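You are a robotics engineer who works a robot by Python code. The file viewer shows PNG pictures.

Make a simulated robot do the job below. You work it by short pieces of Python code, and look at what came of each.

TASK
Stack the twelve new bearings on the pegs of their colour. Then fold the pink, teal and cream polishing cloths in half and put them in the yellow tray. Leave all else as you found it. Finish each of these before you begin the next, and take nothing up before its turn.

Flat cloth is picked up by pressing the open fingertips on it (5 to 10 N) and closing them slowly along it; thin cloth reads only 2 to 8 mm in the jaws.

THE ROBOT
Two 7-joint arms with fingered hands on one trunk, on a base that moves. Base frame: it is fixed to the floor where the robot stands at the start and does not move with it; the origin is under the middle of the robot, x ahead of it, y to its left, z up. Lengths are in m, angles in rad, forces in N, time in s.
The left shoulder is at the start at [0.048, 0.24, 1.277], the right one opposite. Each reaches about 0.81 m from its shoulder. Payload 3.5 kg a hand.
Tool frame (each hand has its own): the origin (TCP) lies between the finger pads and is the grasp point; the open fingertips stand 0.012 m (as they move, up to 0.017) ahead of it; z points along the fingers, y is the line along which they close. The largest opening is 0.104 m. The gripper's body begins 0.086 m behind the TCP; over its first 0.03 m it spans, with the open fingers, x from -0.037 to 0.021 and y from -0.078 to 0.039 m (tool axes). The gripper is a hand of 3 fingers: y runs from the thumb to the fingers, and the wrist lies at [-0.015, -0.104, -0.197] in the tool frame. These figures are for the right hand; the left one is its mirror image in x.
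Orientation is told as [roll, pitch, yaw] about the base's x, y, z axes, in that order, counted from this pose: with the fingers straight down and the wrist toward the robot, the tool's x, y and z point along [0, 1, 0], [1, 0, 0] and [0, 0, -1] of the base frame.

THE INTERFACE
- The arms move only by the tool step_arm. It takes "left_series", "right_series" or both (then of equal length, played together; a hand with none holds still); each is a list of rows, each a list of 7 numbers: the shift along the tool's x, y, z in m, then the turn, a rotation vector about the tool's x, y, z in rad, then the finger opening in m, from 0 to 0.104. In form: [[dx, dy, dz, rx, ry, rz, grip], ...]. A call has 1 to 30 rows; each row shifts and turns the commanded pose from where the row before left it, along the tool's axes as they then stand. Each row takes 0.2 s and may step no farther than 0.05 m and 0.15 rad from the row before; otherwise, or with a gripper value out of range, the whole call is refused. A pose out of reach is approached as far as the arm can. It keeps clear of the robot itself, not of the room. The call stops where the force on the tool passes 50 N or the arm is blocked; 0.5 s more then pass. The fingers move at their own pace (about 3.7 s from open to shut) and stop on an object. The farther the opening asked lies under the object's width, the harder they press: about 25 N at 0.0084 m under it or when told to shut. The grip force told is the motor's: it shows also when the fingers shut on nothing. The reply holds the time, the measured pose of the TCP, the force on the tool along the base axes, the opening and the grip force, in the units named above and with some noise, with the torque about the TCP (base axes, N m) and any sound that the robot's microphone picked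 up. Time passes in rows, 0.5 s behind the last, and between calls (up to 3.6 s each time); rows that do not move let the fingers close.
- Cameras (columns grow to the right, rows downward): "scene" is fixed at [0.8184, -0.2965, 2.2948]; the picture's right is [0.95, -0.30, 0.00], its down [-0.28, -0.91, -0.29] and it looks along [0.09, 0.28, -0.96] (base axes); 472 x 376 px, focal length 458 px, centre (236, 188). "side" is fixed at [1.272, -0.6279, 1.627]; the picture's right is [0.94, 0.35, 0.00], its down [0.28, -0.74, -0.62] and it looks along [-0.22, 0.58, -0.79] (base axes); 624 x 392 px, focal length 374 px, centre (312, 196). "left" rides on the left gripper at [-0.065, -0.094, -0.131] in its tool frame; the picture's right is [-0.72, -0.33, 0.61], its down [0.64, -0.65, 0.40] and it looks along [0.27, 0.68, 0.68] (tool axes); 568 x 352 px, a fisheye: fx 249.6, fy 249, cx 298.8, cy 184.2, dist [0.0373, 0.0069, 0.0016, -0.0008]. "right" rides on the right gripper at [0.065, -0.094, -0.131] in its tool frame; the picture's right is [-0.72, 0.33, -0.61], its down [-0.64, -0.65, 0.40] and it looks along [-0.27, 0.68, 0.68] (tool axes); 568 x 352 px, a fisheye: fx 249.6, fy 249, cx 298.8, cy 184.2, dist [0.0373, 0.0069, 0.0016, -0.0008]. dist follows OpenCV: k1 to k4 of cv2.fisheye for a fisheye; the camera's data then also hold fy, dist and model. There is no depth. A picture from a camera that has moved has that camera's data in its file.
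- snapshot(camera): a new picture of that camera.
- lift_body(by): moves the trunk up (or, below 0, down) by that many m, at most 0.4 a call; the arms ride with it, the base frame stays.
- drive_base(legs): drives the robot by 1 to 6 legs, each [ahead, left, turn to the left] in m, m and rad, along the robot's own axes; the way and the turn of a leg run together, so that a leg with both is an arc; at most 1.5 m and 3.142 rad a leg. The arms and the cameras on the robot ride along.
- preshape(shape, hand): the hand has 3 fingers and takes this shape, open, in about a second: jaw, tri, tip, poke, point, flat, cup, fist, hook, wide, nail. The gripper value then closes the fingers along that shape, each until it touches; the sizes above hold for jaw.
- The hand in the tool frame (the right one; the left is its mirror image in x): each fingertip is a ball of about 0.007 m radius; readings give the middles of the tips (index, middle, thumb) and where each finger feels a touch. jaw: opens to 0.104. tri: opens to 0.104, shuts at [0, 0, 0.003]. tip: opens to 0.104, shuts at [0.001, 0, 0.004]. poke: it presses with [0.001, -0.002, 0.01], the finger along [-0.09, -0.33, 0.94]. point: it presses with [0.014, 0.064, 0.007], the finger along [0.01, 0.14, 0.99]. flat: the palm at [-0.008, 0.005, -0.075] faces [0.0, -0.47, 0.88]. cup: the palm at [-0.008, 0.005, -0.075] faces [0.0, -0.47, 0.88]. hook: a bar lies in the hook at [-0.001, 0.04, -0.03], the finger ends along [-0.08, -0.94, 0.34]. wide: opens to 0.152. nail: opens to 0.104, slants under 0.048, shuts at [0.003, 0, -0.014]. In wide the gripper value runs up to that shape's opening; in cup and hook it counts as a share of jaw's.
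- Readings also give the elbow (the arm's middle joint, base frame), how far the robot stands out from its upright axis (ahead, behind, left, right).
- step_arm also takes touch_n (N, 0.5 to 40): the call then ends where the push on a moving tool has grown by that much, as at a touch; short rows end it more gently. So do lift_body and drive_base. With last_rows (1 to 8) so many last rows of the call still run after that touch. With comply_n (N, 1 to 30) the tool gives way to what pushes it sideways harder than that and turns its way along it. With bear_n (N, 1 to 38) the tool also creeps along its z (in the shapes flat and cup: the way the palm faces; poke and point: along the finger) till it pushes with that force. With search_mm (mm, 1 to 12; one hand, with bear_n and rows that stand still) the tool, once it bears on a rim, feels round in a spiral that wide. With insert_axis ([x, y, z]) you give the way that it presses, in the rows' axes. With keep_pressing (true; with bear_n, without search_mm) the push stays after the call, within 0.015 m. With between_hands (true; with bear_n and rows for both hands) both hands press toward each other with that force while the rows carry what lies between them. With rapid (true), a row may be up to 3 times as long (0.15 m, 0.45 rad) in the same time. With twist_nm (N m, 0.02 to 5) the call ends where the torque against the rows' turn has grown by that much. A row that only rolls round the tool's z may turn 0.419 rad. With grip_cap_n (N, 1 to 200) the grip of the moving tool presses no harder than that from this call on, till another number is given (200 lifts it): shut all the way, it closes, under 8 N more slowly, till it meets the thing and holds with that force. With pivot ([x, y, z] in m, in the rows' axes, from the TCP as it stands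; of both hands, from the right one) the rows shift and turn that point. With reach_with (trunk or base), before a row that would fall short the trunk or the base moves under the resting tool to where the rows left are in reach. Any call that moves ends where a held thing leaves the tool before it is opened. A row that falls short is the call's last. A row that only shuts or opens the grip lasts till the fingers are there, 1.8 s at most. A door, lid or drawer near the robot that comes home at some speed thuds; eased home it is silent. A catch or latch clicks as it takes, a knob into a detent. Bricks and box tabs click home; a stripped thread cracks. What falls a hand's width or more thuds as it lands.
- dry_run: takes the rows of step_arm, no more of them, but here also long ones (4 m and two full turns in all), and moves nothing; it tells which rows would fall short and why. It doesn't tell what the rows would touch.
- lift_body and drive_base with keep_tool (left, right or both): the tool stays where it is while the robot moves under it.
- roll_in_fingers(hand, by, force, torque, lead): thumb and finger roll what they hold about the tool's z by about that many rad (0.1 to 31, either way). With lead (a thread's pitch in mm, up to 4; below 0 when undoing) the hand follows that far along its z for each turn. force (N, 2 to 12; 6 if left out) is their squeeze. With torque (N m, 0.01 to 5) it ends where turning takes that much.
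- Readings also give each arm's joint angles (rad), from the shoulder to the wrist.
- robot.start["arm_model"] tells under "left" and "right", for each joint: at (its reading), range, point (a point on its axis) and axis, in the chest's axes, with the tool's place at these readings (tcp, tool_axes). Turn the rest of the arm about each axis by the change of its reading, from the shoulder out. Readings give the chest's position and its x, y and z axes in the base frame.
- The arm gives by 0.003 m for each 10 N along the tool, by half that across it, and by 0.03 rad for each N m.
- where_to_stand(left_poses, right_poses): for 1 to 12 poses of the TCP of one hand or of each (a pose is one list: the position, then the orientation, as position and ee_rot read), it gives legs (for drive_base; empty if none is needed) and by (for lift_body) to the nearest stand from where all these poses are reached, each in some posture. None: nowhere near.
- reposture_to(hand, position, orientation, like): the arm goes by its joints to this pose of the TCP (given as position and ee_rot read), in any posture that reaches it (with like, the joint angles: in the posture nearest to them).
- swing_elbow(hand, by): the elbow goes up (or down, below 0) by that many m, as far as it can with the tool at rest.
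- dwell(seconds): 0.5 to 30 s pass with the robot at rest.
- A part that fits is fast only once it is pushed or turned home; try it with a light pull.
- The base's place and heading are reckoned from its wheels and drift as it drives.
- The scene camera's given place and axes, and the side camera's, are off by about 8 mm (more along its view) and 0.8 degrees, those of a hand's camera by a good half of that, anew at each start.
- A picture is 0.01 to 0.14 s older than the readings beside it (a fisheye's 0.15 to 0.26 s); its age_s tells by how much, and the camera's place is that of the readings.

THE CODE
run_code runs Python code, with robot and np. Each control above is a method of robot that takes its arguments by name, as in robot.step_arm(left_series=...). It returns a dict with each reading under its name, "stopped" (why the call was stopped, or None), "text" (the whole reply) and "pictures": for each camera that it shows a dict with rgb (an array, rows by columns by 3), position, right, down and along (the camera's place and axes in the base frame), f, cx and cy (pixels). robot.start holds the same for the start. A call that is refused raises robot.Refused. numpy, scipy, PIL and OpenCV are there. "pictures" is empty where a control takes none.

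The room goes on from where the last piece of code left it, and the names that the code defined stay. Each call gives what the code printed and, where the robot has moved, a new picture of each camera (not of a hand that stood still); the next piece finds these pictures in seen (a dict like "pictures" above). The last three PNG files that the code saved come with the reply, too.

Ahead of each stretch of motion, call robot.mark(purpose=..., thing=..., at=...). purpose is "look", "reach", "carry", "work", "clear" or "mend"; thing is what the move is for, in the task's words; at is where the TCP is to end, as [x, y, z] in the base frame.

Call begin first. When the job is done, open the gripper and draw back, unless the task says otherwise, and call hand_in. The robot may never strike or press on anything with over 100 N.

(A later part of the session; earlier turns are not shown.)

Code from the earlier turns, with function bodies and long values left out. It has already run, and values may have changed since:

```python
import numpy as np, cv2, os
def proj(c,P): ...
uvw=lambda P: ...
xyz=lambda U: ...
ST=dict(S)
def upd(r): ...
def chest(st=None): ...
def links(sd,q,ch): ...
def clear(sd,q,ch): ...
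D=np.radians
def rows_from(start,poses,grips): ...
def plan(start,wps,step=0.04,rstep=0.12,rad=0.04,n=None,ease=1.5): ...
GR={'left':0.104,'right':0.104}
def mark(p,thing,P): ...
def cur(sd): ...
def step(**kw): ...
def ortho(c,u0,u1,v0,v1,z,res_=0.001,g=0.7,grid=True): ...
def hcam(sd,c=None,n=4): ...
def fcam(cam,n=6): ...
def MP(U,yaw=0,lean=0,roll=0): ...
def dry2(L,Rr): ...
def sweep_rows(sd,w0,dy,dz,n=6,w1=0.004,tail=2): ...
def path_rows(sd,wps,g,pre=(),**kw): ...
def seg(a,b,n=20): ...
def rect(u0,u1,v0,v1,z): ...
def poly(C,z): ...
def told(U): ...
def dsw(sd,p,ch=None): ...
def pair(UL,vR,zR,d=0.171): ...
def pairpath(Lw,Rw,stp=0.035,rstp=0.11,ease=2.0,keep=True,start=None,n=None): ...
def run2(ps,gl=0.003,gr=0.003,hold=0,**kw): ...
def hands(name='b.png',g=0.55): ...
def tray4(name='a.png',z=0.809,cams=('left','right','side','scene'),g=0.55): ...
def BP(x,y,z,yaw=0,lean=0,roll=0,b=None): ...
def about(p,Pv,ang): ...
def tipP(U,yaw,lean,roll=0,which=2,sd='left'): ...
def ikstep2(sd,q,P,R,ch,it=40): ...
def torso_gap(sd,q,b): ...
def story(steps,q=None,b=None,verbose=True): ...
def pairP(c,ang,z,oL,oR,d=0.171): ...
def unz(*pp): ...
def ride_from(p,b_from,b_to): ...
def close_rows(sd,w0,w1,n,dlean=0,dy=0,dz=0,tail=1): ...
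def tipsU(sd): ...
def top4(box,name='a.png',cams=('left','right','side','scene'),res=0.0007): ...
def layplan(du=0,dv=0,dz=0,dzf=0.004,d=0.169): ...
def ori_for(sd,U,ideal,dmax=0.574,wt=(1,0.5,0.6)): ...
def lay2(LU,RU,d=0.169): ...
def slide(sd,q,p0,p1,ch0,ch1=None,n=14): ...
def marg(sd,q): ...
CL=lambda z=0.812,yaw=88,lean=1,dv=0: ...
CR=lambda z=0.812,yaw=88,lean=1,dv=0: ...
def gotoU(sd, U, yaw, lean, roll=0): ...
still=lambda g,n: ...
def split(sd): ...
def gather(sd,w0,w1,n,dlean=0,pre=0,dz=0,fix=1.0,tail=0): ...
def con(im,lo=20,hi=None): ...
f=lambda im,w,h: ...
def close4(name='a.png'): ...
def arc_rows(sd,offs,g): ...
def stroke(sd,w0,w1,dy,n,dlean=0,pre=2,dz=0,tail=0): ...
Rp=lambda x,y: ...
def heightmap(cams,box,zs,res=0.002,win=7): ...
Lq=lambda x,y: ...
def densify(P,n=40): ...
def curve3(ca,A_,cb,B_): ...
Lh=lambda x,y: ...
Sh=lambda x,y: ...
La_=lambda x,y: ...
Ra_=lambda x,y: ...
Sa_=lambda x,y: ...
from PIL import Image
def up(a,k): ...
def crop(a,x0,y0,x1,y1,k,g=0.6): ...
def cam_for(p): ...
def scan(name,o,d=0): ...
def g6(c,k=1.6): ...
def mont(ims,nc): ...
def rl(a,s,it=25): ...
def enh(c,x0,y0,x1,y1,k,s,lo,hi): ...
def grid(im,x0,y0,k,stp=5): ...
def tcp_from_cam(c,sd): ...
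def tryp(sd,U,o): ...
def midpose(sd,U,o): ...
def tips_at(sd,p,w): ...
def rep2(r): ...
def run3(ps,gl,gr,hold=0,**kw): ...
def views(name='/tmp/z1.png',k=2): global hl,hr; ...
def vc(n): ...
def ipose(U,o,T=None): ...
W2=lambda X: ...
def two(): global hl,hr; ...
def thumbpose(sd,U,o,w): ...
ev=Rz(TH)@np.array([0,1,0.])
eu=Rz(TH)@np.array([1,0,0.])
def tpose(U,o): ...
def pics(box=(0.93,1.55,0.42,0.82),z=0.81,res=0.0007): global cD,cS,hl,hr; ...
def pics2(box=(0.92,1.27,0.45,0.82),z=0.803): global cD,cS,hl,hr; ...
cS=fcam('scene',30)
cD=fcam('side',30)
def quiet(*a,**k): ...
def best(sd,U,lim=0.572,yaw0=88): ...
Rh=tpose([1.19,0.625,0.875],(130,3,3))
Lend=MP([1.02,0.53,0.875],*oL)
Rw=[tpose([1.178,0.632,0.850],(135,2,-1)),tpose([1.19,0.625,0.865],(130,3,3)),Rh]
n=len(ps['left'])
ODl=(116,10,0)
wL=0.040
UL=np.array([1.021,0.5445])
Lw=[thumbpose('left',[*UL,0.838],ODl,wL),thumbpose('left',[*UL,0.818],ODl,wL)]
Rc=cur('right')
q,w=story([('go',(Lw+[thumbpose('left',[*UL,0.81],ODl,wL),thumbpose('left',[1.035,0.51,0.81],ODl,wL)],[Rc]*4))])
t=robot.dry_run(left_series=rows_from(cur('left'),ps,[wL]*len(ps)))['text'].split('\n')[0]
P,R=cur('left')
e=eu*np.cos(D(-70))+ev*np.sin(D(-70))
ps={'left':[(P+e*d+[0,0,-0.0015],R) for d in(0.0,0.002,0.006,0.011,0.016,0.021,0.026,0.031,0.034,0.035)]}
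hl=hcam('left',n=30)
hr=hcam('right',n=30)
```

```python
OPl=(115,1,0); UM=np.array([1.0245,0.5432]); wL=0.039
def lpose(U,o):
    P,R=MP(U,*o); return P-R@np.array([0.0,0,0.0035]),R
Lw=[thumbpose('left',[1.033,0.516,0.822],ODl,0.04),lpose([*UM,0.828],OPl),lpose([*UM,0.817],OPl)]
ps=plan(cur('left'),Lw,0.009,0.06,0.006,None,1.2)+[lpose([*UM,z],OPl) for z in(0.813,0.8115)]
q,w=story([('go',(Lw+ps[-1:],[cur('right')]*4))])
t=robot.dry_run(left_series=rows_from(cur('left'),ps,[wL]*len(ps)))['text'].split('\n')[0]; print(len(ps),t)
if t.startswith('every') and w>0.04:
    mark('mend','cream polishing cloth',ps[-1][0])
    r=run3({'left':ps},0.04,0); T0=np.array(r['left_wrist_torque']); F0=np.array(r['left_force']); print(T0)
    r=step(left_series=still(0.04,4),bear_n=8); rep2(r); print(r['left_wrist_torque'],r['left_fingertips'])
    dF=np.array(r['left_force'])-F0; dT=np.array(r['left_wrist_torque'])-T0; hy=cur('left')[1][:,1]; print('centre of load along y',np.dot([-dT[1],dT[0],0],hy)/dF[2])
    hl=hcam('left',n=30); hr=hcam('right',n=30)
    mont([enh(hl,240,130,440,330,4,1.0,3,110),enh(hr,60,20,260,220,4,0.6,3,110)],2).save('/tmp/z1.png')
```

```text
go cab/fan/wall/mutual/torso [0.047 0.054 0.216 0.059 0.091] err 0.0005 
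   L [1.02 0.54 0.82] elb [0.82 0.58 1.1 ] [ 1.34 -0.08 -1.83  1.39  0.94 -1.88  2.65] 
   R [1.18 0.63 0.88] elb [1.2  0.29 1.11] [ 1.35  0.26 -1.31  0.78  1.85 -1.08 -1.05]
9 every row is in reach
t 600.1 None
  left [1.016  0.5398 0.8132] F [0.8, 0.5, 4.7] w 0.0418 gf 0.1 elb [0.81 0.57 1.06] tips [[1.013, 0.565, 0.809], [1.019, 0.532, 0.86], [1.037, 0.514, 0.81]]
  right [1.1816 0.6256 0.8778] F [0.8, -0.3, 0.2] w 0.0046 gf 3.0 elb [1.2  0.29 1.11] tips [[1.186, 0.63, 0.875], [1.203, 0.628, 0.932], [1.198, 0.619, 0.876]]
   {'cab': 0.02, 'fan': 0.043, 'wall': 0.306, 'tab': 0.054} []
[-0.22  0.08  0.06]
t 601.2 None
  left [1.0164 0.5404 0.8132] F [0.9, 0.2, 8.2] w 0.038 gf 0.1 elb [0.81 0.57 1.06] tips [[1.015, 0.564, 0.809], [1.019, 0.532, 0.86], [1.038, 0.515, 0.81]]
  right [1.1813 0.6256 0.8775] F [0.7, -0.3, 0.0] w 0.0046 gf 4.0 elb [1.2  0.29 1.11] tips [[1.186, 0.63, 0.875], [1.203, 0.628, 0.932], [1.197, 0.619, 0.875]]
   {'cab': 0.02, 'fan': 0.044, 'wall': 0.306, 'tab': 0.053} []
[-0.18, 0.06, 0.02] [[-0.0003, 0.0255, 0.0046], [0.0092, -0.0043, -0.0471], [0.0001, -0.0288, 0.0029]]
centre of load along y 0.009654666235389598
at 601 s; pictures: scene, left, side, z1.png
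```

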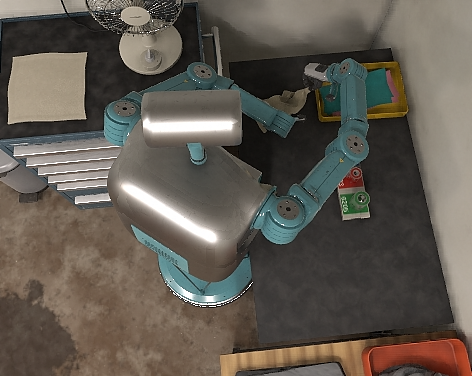

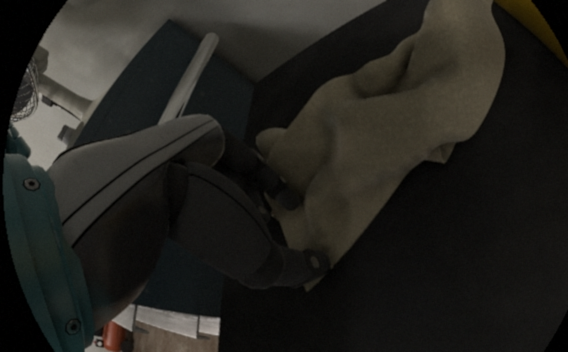

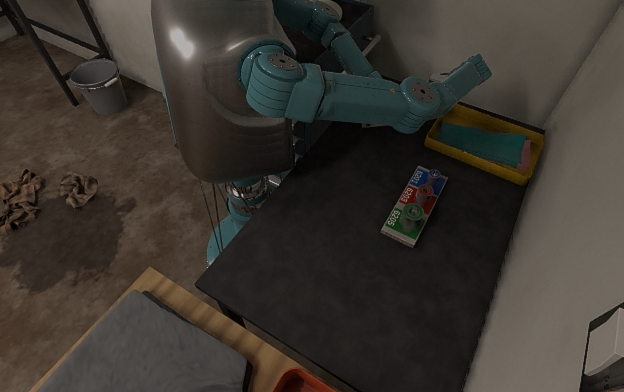

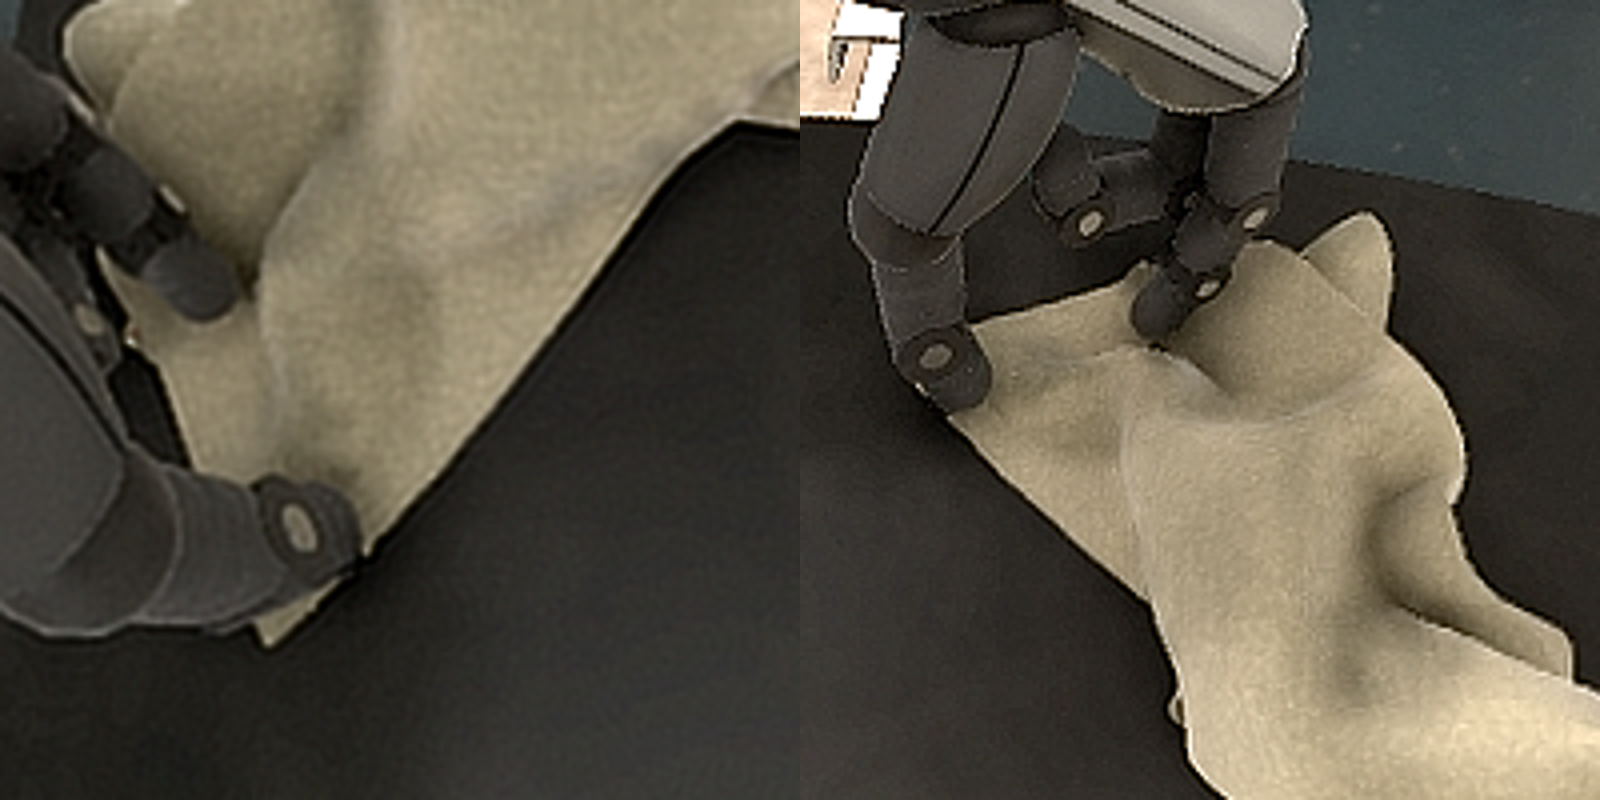

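```python
q,w=story([('swing',1.125)])
mark('mend','cream polishing cloth',cur('left')[0])
r=upd(robot.swing_elbow(hand='left',by=0.06)); rep2(r)
if clear('left',np.array(ST['left_joint angles']),chest())['cab']>0.035:
    r=step(left_series=gather('left',0.038,0.017,8,dlean=0.4,pre=2,dz=0.0012,fix=1.1,tail=1),bear_n=8,grip_cap_n=8); rep2(r); print(r['left_wrist_torque'],r['left_fingertips'])
hl=hcam('left',n=30); hr=hcam('right',n=30)
mont([enh(hl,240,130,440,330,4,1.0,3,110),enh(hr,60,20,260,220,4,0.6,3,110)],2).save('/tmp/z1.png')
```

```text
swing cab/fan/wall/mutual/torso [0.073 0.07  0.218 0.068 0.107] err 0.0000 
   L [1.02 0.54 0.82] elb [0.83 0.58 1.12] [ 1.46 -0.12 -1.97  1.39  1.1  -1.77  2.73] 
   R [1.18 0.63 0.88] elb [1.2  0.29 1.11] [ 1.36  0.25 -1.31  0.76  1.84 -1.08 -1.05]
t 602.2 None
  left [1.0163 0.5399 0.8129] F [1.0, 0.3, 8.4] w 0.041 gf 0.1 elb [0.84 0.57 1.13] tips [[1.014, 0.566, 0.81], [1.019, 0.531, 0.86], [1.037, 0.515, 0.81]]
  right [1.1817 0.6255 0.8776] F [0.3, -0.5, 0.1] w 0.0046 gf 3.7 elb [1.2  0.29 1.11] tips [[1.186, 0.63, 0.875], [1.204, 0.628, 0.932], [1.198, 0.619, 0.875]]
   {'cab': 0.075, 'fan': 0.074, 'wall': 0.301, 'tab': 0.053} []
t 604.9 None
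  left [1.0122 0.5492 0.8117] F [1.4, -2.3, 10.0] w 0.0137 gf 1.1 elb [0.83 0.58 1.13] tips [[1.019, 0.559, 0.809], [1.015, 0.542, 0.869], [1.027, 0.539, 0.809]]
  right [1.1815 0.6254 0.8776] F [0.3, -0.1, 0.1] w 0.0046 gf 3.6 elb [1.2  0.29 1.11] tips [[1.186, 0.629, 0.875], [1.203, 0.628, 0.932], [1.197, 0.619, 0.875]]
   {'cab': 0.074, 'fan': 0.067, 'wall': 0.295, 'tab': 0.051} ['left_touch: [-, -, [-0.003, -0.0142, 0.0109]]']
[-0.17, 0.05, 0.05] [[-0.0012, 0.0097, 0.003], [0.0092, -0.0029, -0.0572], [-0.0002, -0.0118, 0.002]]
at 605 s; pictures: scene, left, side, z1.png
```

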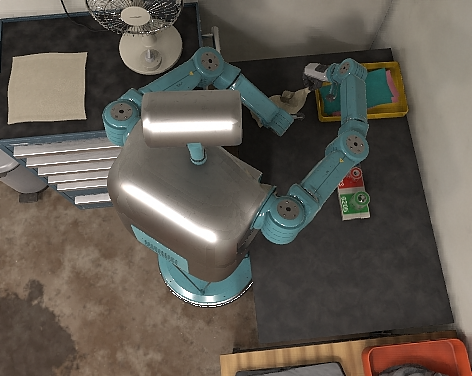

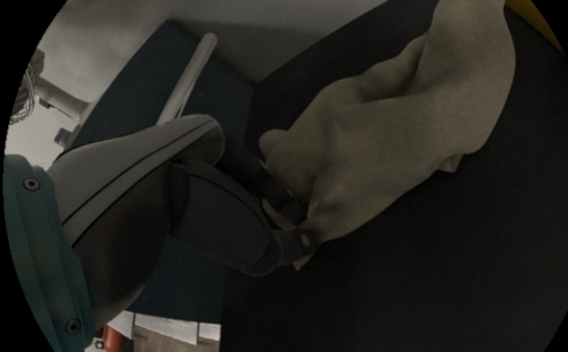

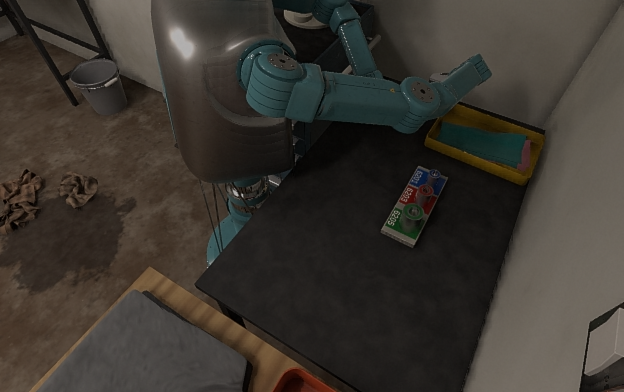

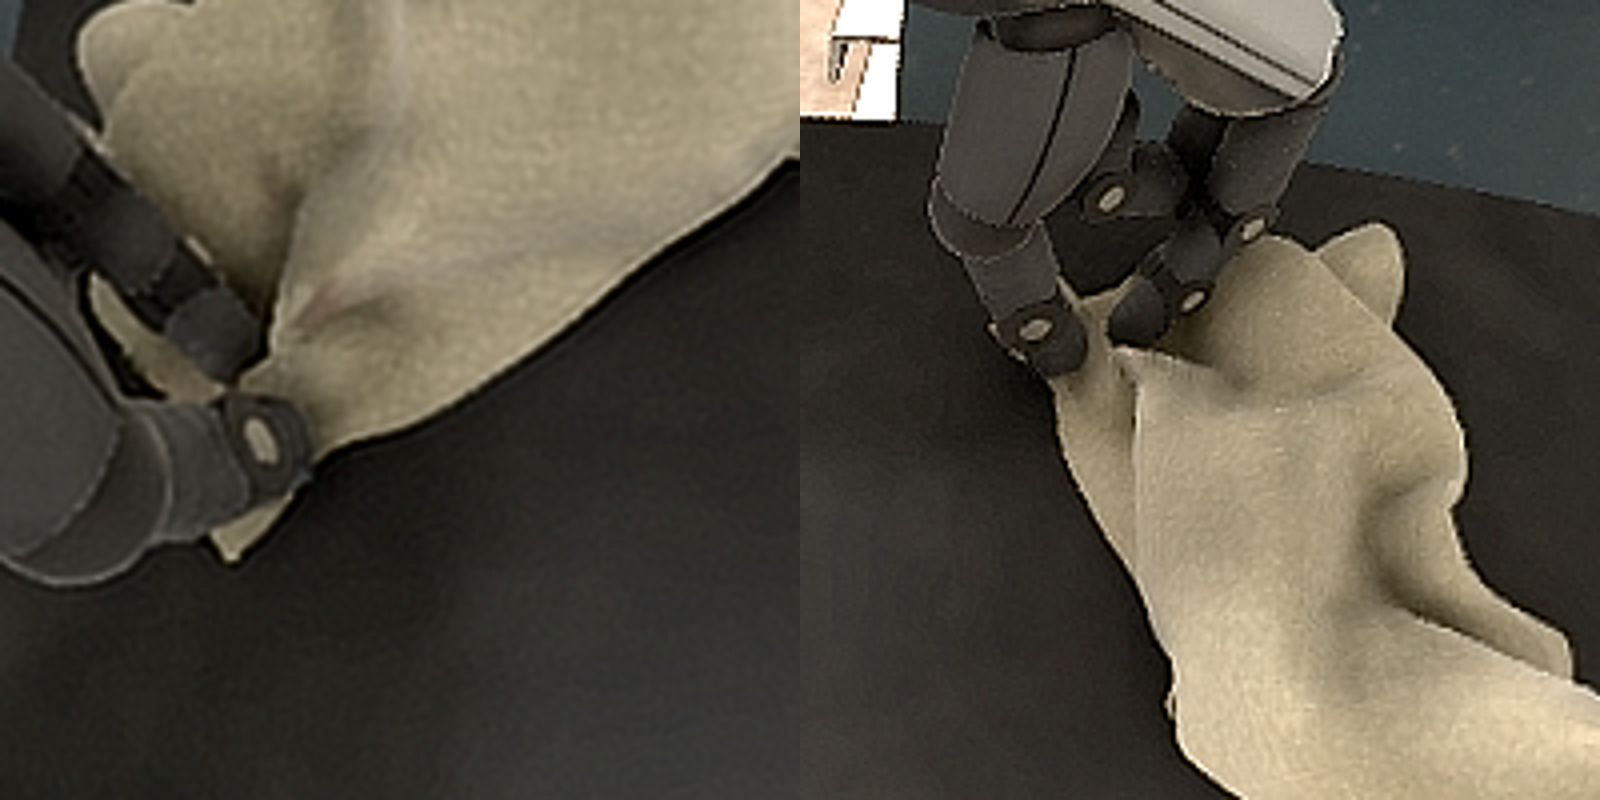

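```python
hl=hcam('left',n=80); hr=hcam('right',n=80)
mont([enh(hl,260,185,350,275,10,1.0,3,100),enh(hr,95,65,185,155,10,0.6,3,100)],2).save('/tmp/z1.png')
X=xyz(np.array(tipsU('left'))); print(((proj(hl,X)-[260,185])*10).round(0),((proj(hr,X)-[95,65])*10+[900,0]).round(0))
print(uvw(hl['position']),uvw(hr['position']))
```

```text
[[ 376.  336.]
 [-404.  278.]
 [ 471.  588.]] [[1400.  378.]
 [1335. -152.]
 [1208.  431.]]
[1.1187 0.4891 0.9335] [1.2091 0.5145 1.0037]
at 605 s; pictures: z1.png
```

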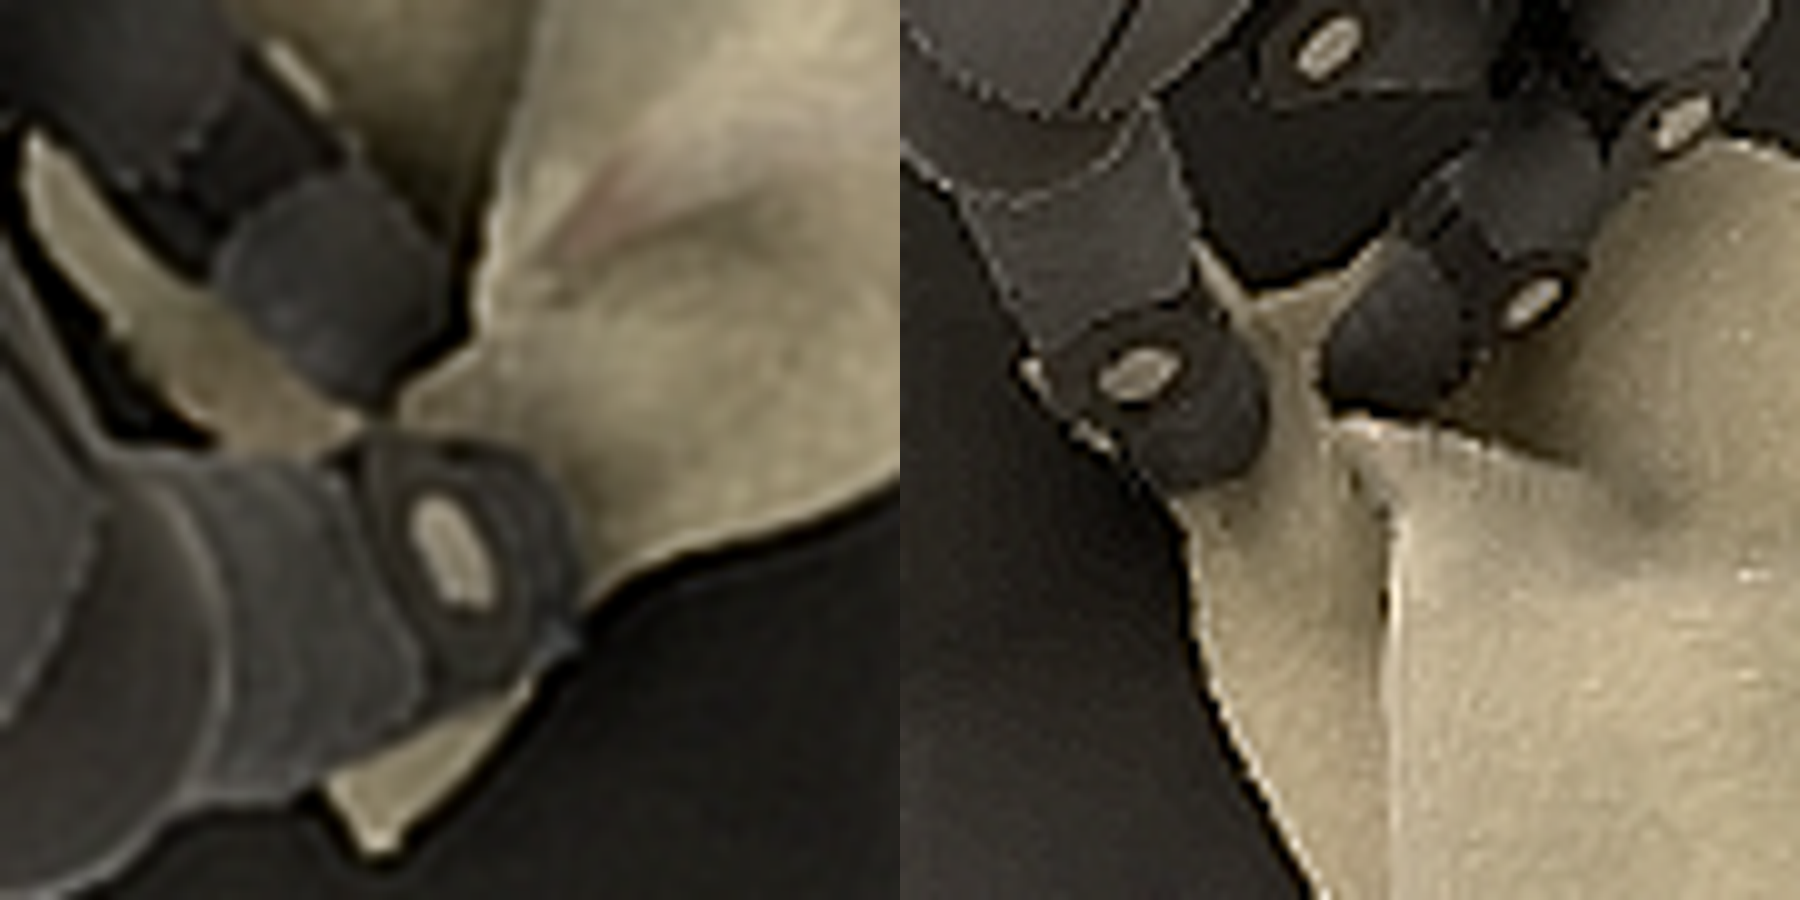

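```python
mark('mend','cream polishing cloth',cur('left')[0])
r=step(left_series=gather('left',0.0137,0.002,4,dlean=0.0,fix=0.5,tail=1)+still(0.0,2),bear_n=7,grip_cap_n=8); rep2(r); print(r['left_fingertips'])
def pair_zoom():
    global hl,hr
    hl=hcam('left',n=30); hr=hcam('right',n=30); X=xyz(np.array(tipsU('left'))[[0,2]].mean(0)); p=proj(hr,X).astype(int)
    return mont([enh(hl,250,175,360,285,7,1.0,3,100),enh(hr,p[0]-45,max(8,p[1]-45),p[0]+65,max(8,p[1]-45)+110,7,0.6,3,100)],2)
A=pair_zoom()
if r['left_gripper_force']>2:
    P,R=cur('left'); ps={'left':[(P+[0,0,z],R) for z in(0.003,0.008,0.014,0.02,0.025)]}
    mark('mend','cream polishing cloth',ps['left'][-1][0])
    r=run3(ps,0.0,0.0); print(r['left_fingertips'])
mont([A,pair_zoom()],1).save('/tmp/z1.png')
```

```text
t 606.7 None
  left [1.011  0.5509 0.8117] F [1.0, -3.4, 5.6] w 0.0084 gf 8.0 elb [0.83 0.58 1.13] tips [[1.02, 0.557, 0.81], [1.015, 0.544, 0.87], [1.024, 0.543, 0.81]]
  right [1.1815 0.6255 0.8775] F [0.4, -0.4, 0.0] w 0.0046 gf 4.0 elb [1.2  0.29 1.11] tips [[1.186, 0.629, 0.875], [1.203, 0.628, 0.932], [1.198, 0.619, 0.875]]
   {'cab': 0.074, 'fan': 0.065, 'wall': 0.293, 'tab': 0.052} []
[[-0.0024, 0.0058, 0.0021], [0.0079, -0.0027, -0.0587], [0.0002, -0.0088, 0.002]]
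t 608.1 None
  left [1.01   0.5527 0.8345] F [-0.2, 0.6, 0.9] w 0.0084 gf 7.5 elb [0.82 0.59 1.11] tips [[1.019, 0.559, 0.833], [1.014, 0.546, 0.893], [1.023, 0.545, 0.832]]
  right [1.1815 0.6259 0.8771] F [0.3, -0.1, 0.6] w 0.0046 gf 3.7 elb [1.2  0.29 1.11] tips [[1.186, 0.63, 0.874], [1.203, 0.628, 0.931], [1.197, 0.619, 0.875]]
   {'cab': 0.064, 'fan': 0.054, 'wall': 0.284, 'tab': 0.074} []
[[-0.0024, 0.0058, 0.0021], [0.0079, -0.0027, -0.0587], [0.0002, -0.0088, 0.002]]
at 608 s; pictures: scene, left, side, z1.png
```

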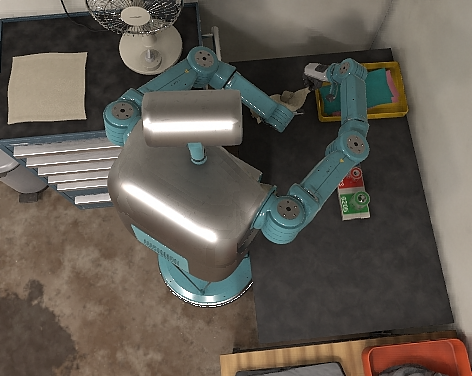

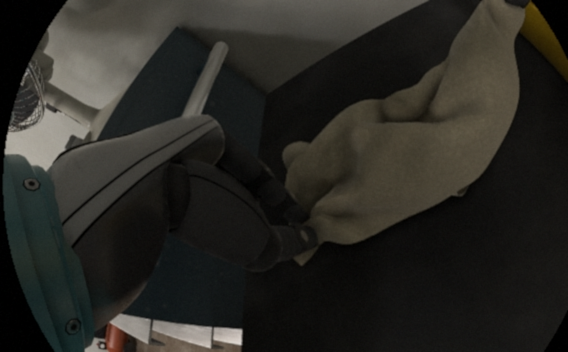

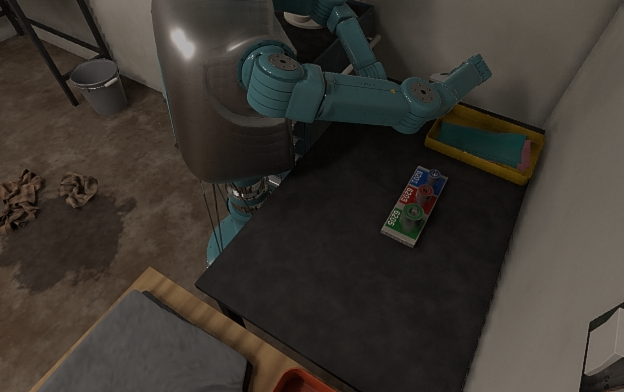

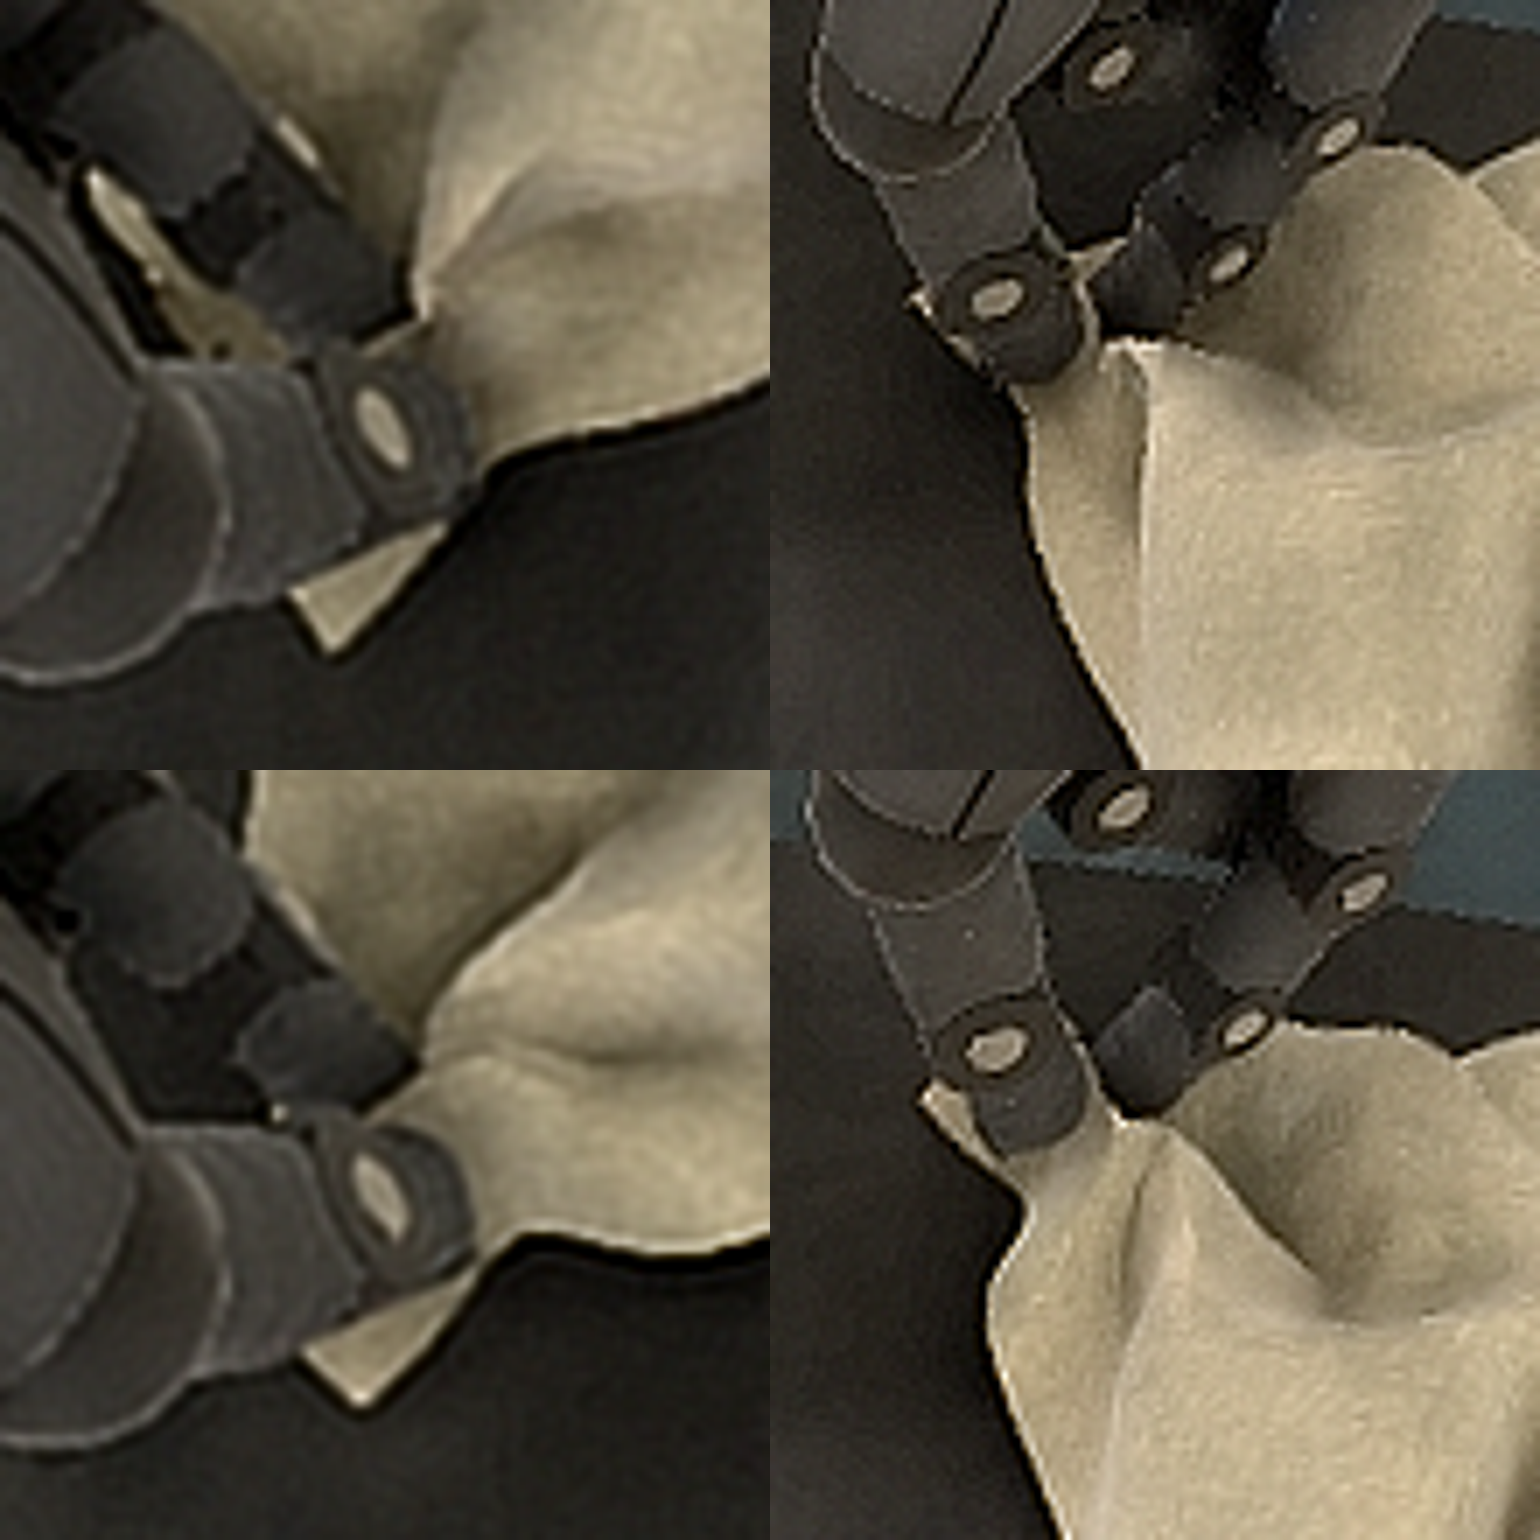

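```python
def duo(L,oL,ang,dz,oR,d=0.205):
    h=np.sqrt(d*d-dz*dz); Rr=[L[0]+h*np.cos(D(ang)),L[1]+h*np.sin(D(ang)),L[2]+dz]
    return lpose(L,oL),tpose(Rr,oR)
K1=[duo([1.03,0.53,0.90],(113,1,0),22,0.02,(124,3,2),0.2),duo([1.042,0.505,0.985],(109,2,0),19,0.005,(116,3,1))]
K2=[duo([1.06,0.495,1.04],(105,2,0),16,0.0,(110,3,0)),duo([1.09,0.495,1.085],(100,3,-2),12,0.0,(104,3,-2))]
K3=[duo([1.18,0.515,1.09],(90,4,-8),6,0.0,(94,4,-9)),duo([1.262,0.535,1.08],(82,5,-17),2,0.0,(86,5,-17))]
LR=lambda K:([k[0] for k in K],[k[1] for k in K])
q,w=story([('go',LR(K1)),('go',LR(K2)),('go',LR(K3))])
ps=pairpath(*LR(K1),stp=0.02,rstp=0.07); t=dry2(ps['left'],ps['right']); print(len(ps['left']),t)
def pics3():
    global hl,hr,cS,cD
    hl=hcam('left',n=16); hr=hcam('right',n=16); cS=fcam('scene',10); cD=fcam('side',20)
    mont([g6(hl,1.7),g6(hr,1.7)],2).save('/tmp/z1.png')
    mont([enh(cD,345,10,565,195,5,0.6,5,120),enh(cS,235,30,420,150,5,0.6,5,230)],2).save('/tmp/z2.png')
if t[0]=='every row is in reach' and w>0.04:
    mark('mend','cream polishing cloth',K1[-1][0][0])
    r=run3(ps,0.0,0.0); pics3()
```

```text
go cab/fan/wall/mutual/torso [0.072 0.052 0.196 0.047 0.097] err 0.0002 
   L [1.03 0.5  0.99] elb [0.85 0.58 1.23] [ 1.8  -0.16 -1.74  1.59  1.38 -2.01  2.68] 
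   R [1.23 0.57 0.99] elb [1.27 0.2  1.17] [ 1.51  0.64 -1.34  1.34  1.74 -1.04 -0.52]
go cab/fan/wall/mutual/torso [0.164 0.069 0.172 0.039 0.089] err 0.0002 
   L [1.08 0.49 1.09] elb [0.85 0.54 1.3 ] [ 2.03 -0.24 -1.64  1.42  1.43 -1.99  2.4 ] 
   R [1.28 0.54 1.09] elb [1.28 0.16 1.21] [ 1.69  0.79 -1.31  1.44  1.69 -1.14 -0.29]
go cab/fan/wall/mutual/torso [0.184 0.107 0.071 0.039 0.07 ] err 0.0463 
   L [1.24 0.58 1.09] elb [0.88 0.51 1.25] [ 1.88 -0.4  -1.65  0.78  1.02 -1.47  1.89] 
   R [1.46 0.54 1.08] elb [1.28 0.18 1.22] [ 1.72  0.72 -1.37  1.01  1.44 -0.98 -0.39]
11 ['every row is in reach']
at 608 s; pictures: scene, side
```

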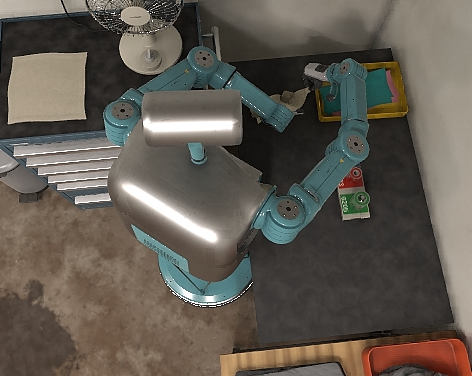

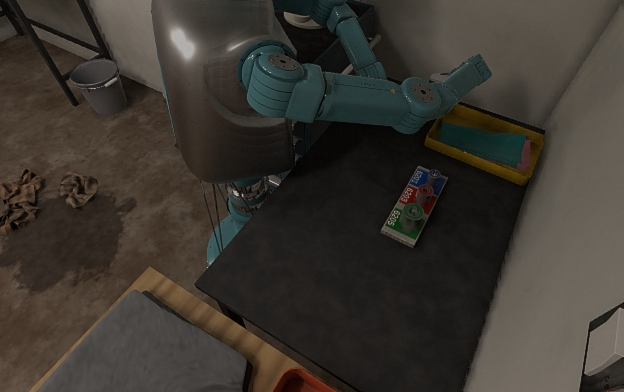

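```python
K1=[duo([1.033,0.535,0.90],(112,0,-1),21,0.02,(124,3,2),0.2),duo([1.055,0.515,0.985],(105,-1,-3),18,0.005,(115,3,1))]
q,w=story([('go',LR(K1))])
ps=pairpath(*LR(K1),stp=0.02,rstp=0.07); t=dry2(ps['left'],ps['right']); print(len(ps['left']),t)
if t[0]=='every row is in reach' and w>0.035:
    mark('mend','cream polishing cloth',K1[-1][0][0])
    r=run3(ps,0.0,0.0); pics3(); print(ST['left_joint angles'])
```

```text
go cab/fan/wall/mutual/torso [0.072 0.047 0.183 0.058 0.105] err 0.0002 
   L [1.05 0.51 0.99] elb [0.83 0.59 1.21] [ 1.72 -0.09 -1.65  1.63  1.23 -2.01  2.59] 
   R [1.24 0.58 0.99] elb [1.27 0.21 1.17] [ 1.52  0.62 -1.33  1.26  1.75 -1.05 -0.56]
11 ['every row is in reach']
t 610.6 None
  left [1.0452 0.5146 0.9883] F [0.9, -0.1, -0.5] w 0.0084 gf 7.9 elb [0.83 0.59 1.21] tips [[1.055, 0.521, 0.986], [1.044, 0.51, 1.047], [1.057, 0.506, 0.986]]
  right [1.2413 0.5783 0.9933] F [0.8, -0.3, 0.4] w 0.0046 gf 3.9 elb [1.27 0.21 1.16] tips [[1.247, 0.584, 0.99], [1.262, 0.576, 1.048], [1.255, 0.57, 0.991]]
   {'cab': 0.166, 'fan': 0.049, 'wall': 0.284, 'tab': 0.231} []
[1.731, -0.08, -1.658, 1.639, 1.239, -2.004, 2.594]
at 615 s; pictures: scene, right, left, side, z1.png
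```

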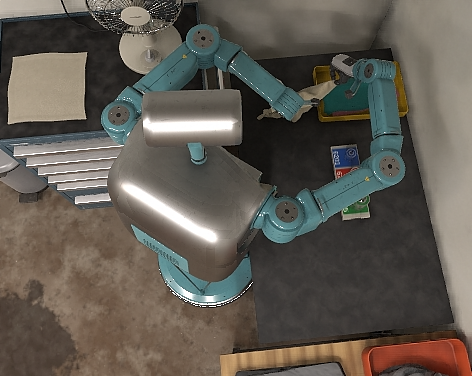

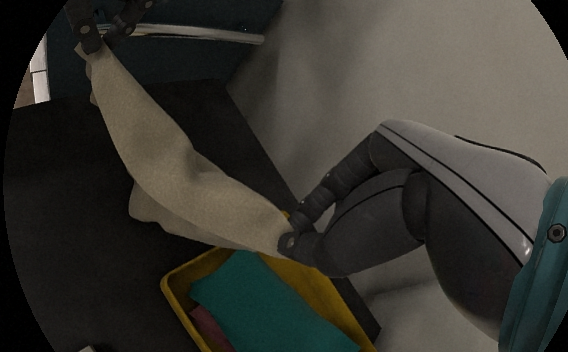

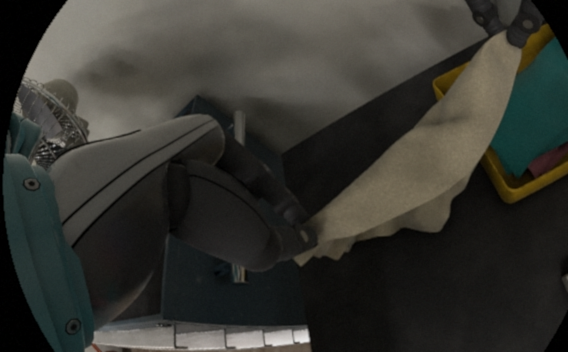

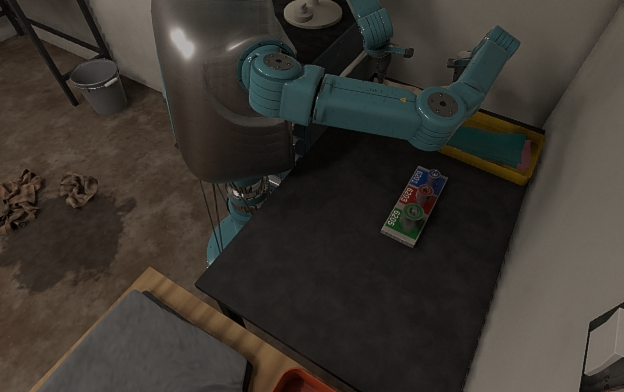

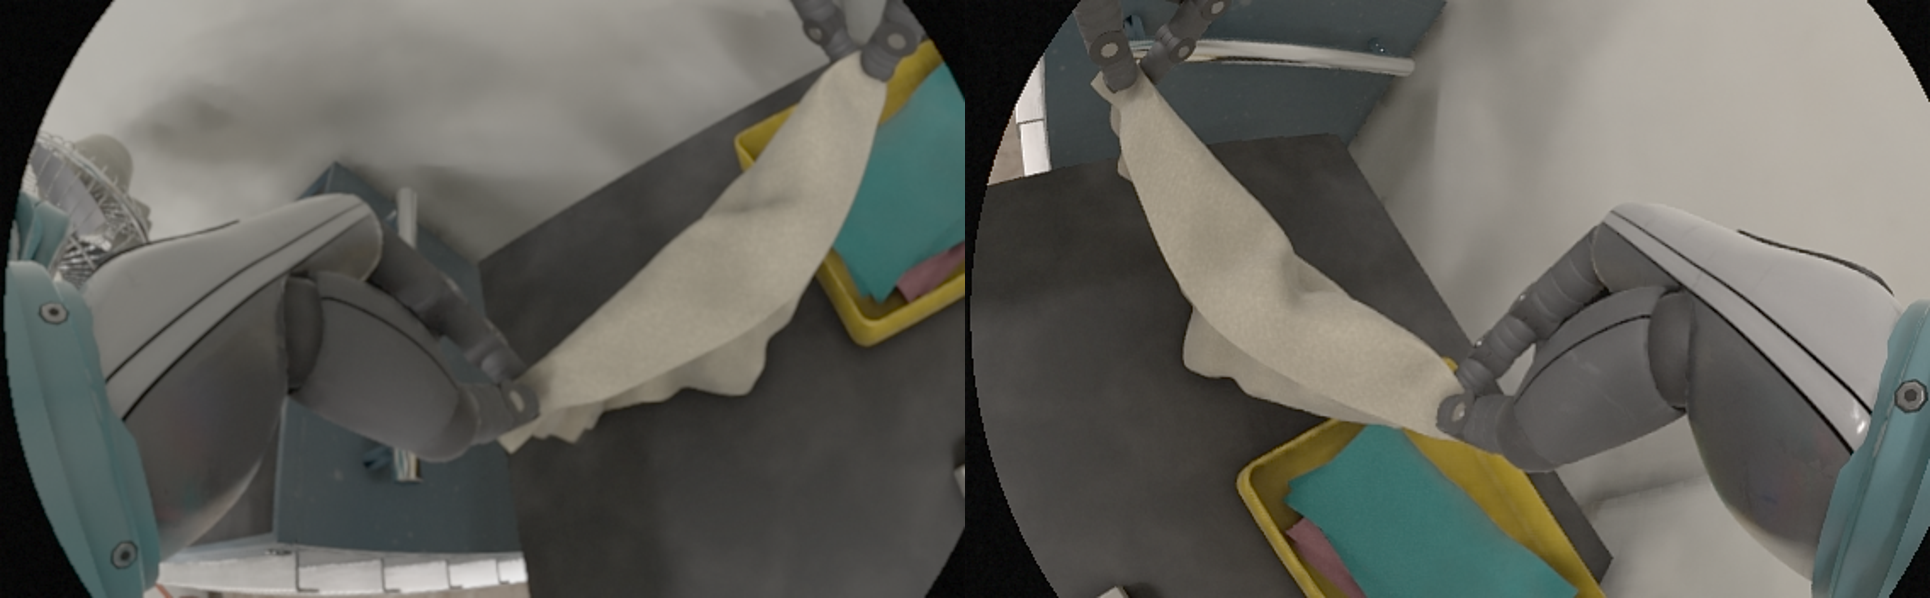

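```python
mont([enh(cD,345,10,565,195,5,0.6,5,120),enh(cS,235,30,420,150,5,0.6,5,230)],2).save('/tmp/z2.png')
ch=chest(); sL=links('left',np.array(ST['left_joint angles']),ch)[0]; l=links('left',np.array(ST['left_joint angles']),ch); L1=np.linalg.norm(l[1]-l[0]); L2=np.linalg.norm(l[2]-l[1]); print(L1,L2)
def q2best(p):
    w=p[0]+p[1]@np.array([0.015,-0.1044,-0.1973]); d=w-sL; n=np.linalg.norm(d)
    if n>L1+L2: return -9
    return np.arcsin(d@ch[1][:,1]/n)+np.arccos((L1*L1+n*n-L2*L2)/(2*L1*n))
print('now',q2best(cur('left')),ST['left_joint angles'][1])
for v,z in((0.545,1.085),(0.555,1.03),(0.61,0.98),(0.66,0.935),(0.62,0.88),(0.585,0.838)):
    print(v,z,[(o,round(float(dsw('left',lpose([1.26,v,z],o))),3),round(float(q2best(lpose([1.26,v,z],o))),2)) for o in((80,5,-20),(75,3,-25),(70,3,-25),(70,0,-30),(60,3,-25))])
```

```text
0.3029326642371457 0.2799192529463965
now -0.17127226770606796 -0.08
0.545 1.085 [((80, 5, -20), 0.544, -0.45), ((75, 3, -25), 0.524, -0.33), ((70, 3, -25), 0.519, -0.29), ((70, 0, -30), 0.51, -0.23), ((60, 3, -25), 0.513, -0.22)]
0.555 1.03 [((80, 5, -20), 0.542, -0.43), ((75, 3, -25), 0.523, -0.31), ((70, 3, -25), 0.518, -0.27), ((70, 0, -30), 0.51, -0.21), ((60, 3, -25), 0.513, -0.2)]
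0.61 0.98 [((80, 5, -20), 0.553, -0.38), ((75, 3, -25), 0.537, -0.26), ((70, 3, -25), 0.534, -0.22), ((70, 0, -30), 0.527, -0.17), ((60, 3, -25), 0.531, -0.16)]
0.66 0.935 [((80, 5, -20), 0.572, -0.41), ((75, 3, -25), 0.558, -0.27), ((70, 3, -25), 0.556, -0.23), ((70, 0, -30), 0.551, -0.18), ((60, 3, -25), 0.555, -0.18)]
0.62 0.88 [((80, 5, -20), 0.573, -0.47), ((75, 3, -25), 0.559, -0.32), ((70, 3, -25), 0.555, -0.28), ((70, 0, -30), 0.551, -0.23), ((60, 3, -25), 0.553, -0.23)]
0.585 0.838 [((80, 5, -20), 0.579, -0.58), ((75, 3, -25), 0.564, -0.4), ((70, 3, -25), 0.56, -0.35), ((70, 0, -30), 0.554, -0.29), ((60, 3, -25), 0.556, -0.28)]
at 615 s; pictures: none, as the robot has not moved
```

```python
K2=[duo([1.075,0.51,1.04],(98,-1,-7),15,0.003,(109,3,-1)),duo([1.115,0.512,1.088],(91,0,-12),11,0.0,(102,3,-3),0.208)]
K3=[duo([1.19,0.53,1.092],(82,2,-19),6,0.0,(93,4,-10),0.21),duo([1.258,0.54,1.085],(75,3,-25),2,0.0,(86,5,-17),0.212)]
q,w=story([('go',LR(K2)),('go',LR(K3))])
ps=pairpath(*LR(K2),stp=0.02,rstp=0.07); t=dry2(ps['left'],ps['right']); print(len(ps['left']),t)
print(dry2(ps['left']+LR(K3)[0],ps['right']+LR(K3)[1]))
def pics3():
    global hl,hr,cS,cD
    hl=hcam('left',n=16); hr=hcam('right',n=16); cS=fcam('scene',10); cD=fcam('side',20)
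    mont([g6(hl,1.7),g6(hr,1.7),enh(cD,345,10,565,160,4,0.6,5,120),enh(cS,235,30,420,150,5,0.6,5,230)],2).save('/tmp/z1.png')
if t[0]=='every row is in reach' and w>0.035:
    mark('mend','cream polishing cloth',K2[-1][0][0])
    r=run3(ps,0.0,0.0); pics3(); print(ST['left_joint angles'])
```

```text
go cab/fan/wall/mutual/torso [0.171 0.045 0.151 0.061 0.096] err 0.0001 
   L [1.1  0.51 1.09] elb [0.83 0.58 1.27] [ 1.91 -0.11 -1.53  1.58  1.18 -1.9   2.33] 
   R [1.31 0.55 1.09] elb [1.28 0.18 1.21] [ 1.69  0.73 -1.3   1.29  1.67 -1.15 -0.36]
go cab/fan/wall/mutual/torso [0.182 0.06  0.068 0.079 0.1  ] err 0.0002 
   L [1.25 0.54 1.09] elb [0.86 0.55 1.25] [ 1.84 -0.25 -1.59  1.11  0.94 -1.37  1.97] 
   R [1.46 0.55 1.09] elb [1.28 0.19 1.22] [ 1.72  0.69 -1.36  0.95  1.45 -0.99 -0.42]
9 ['every row is in reach']
['every row is in reach']
t 617.2 None
  left [1.1047 0.5122 1.0916] F [0.4, -0.1, -0.2] w 0.0065 gf 7.7 elb [0.83 0.58 1.29] tips [[1.115, 0.519, 1.089], [1.094, 0.509, 1.147], [1.115, 0.504, 1.089]]
  right [1.3105 0.5522 1.0897] F [0.3, -0.8, 0.6] w 0.0046 gf 3.7 elb [1.28 0.18 1.22] tips [[1.318, 0.558, 1.087], [1.326, 0.547, 1.145], [1.323, 0.543, 1.088]]
   {'cab': 0.182, 'fan': 0.064, 'wall': 0.298, 'tab': 0.327} []
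[2.011, -0.093, -1.614, 1.588, 1.281, -1.812, 2.361]
at 619 s; pictures: scene, right, left, side, z1.png
```

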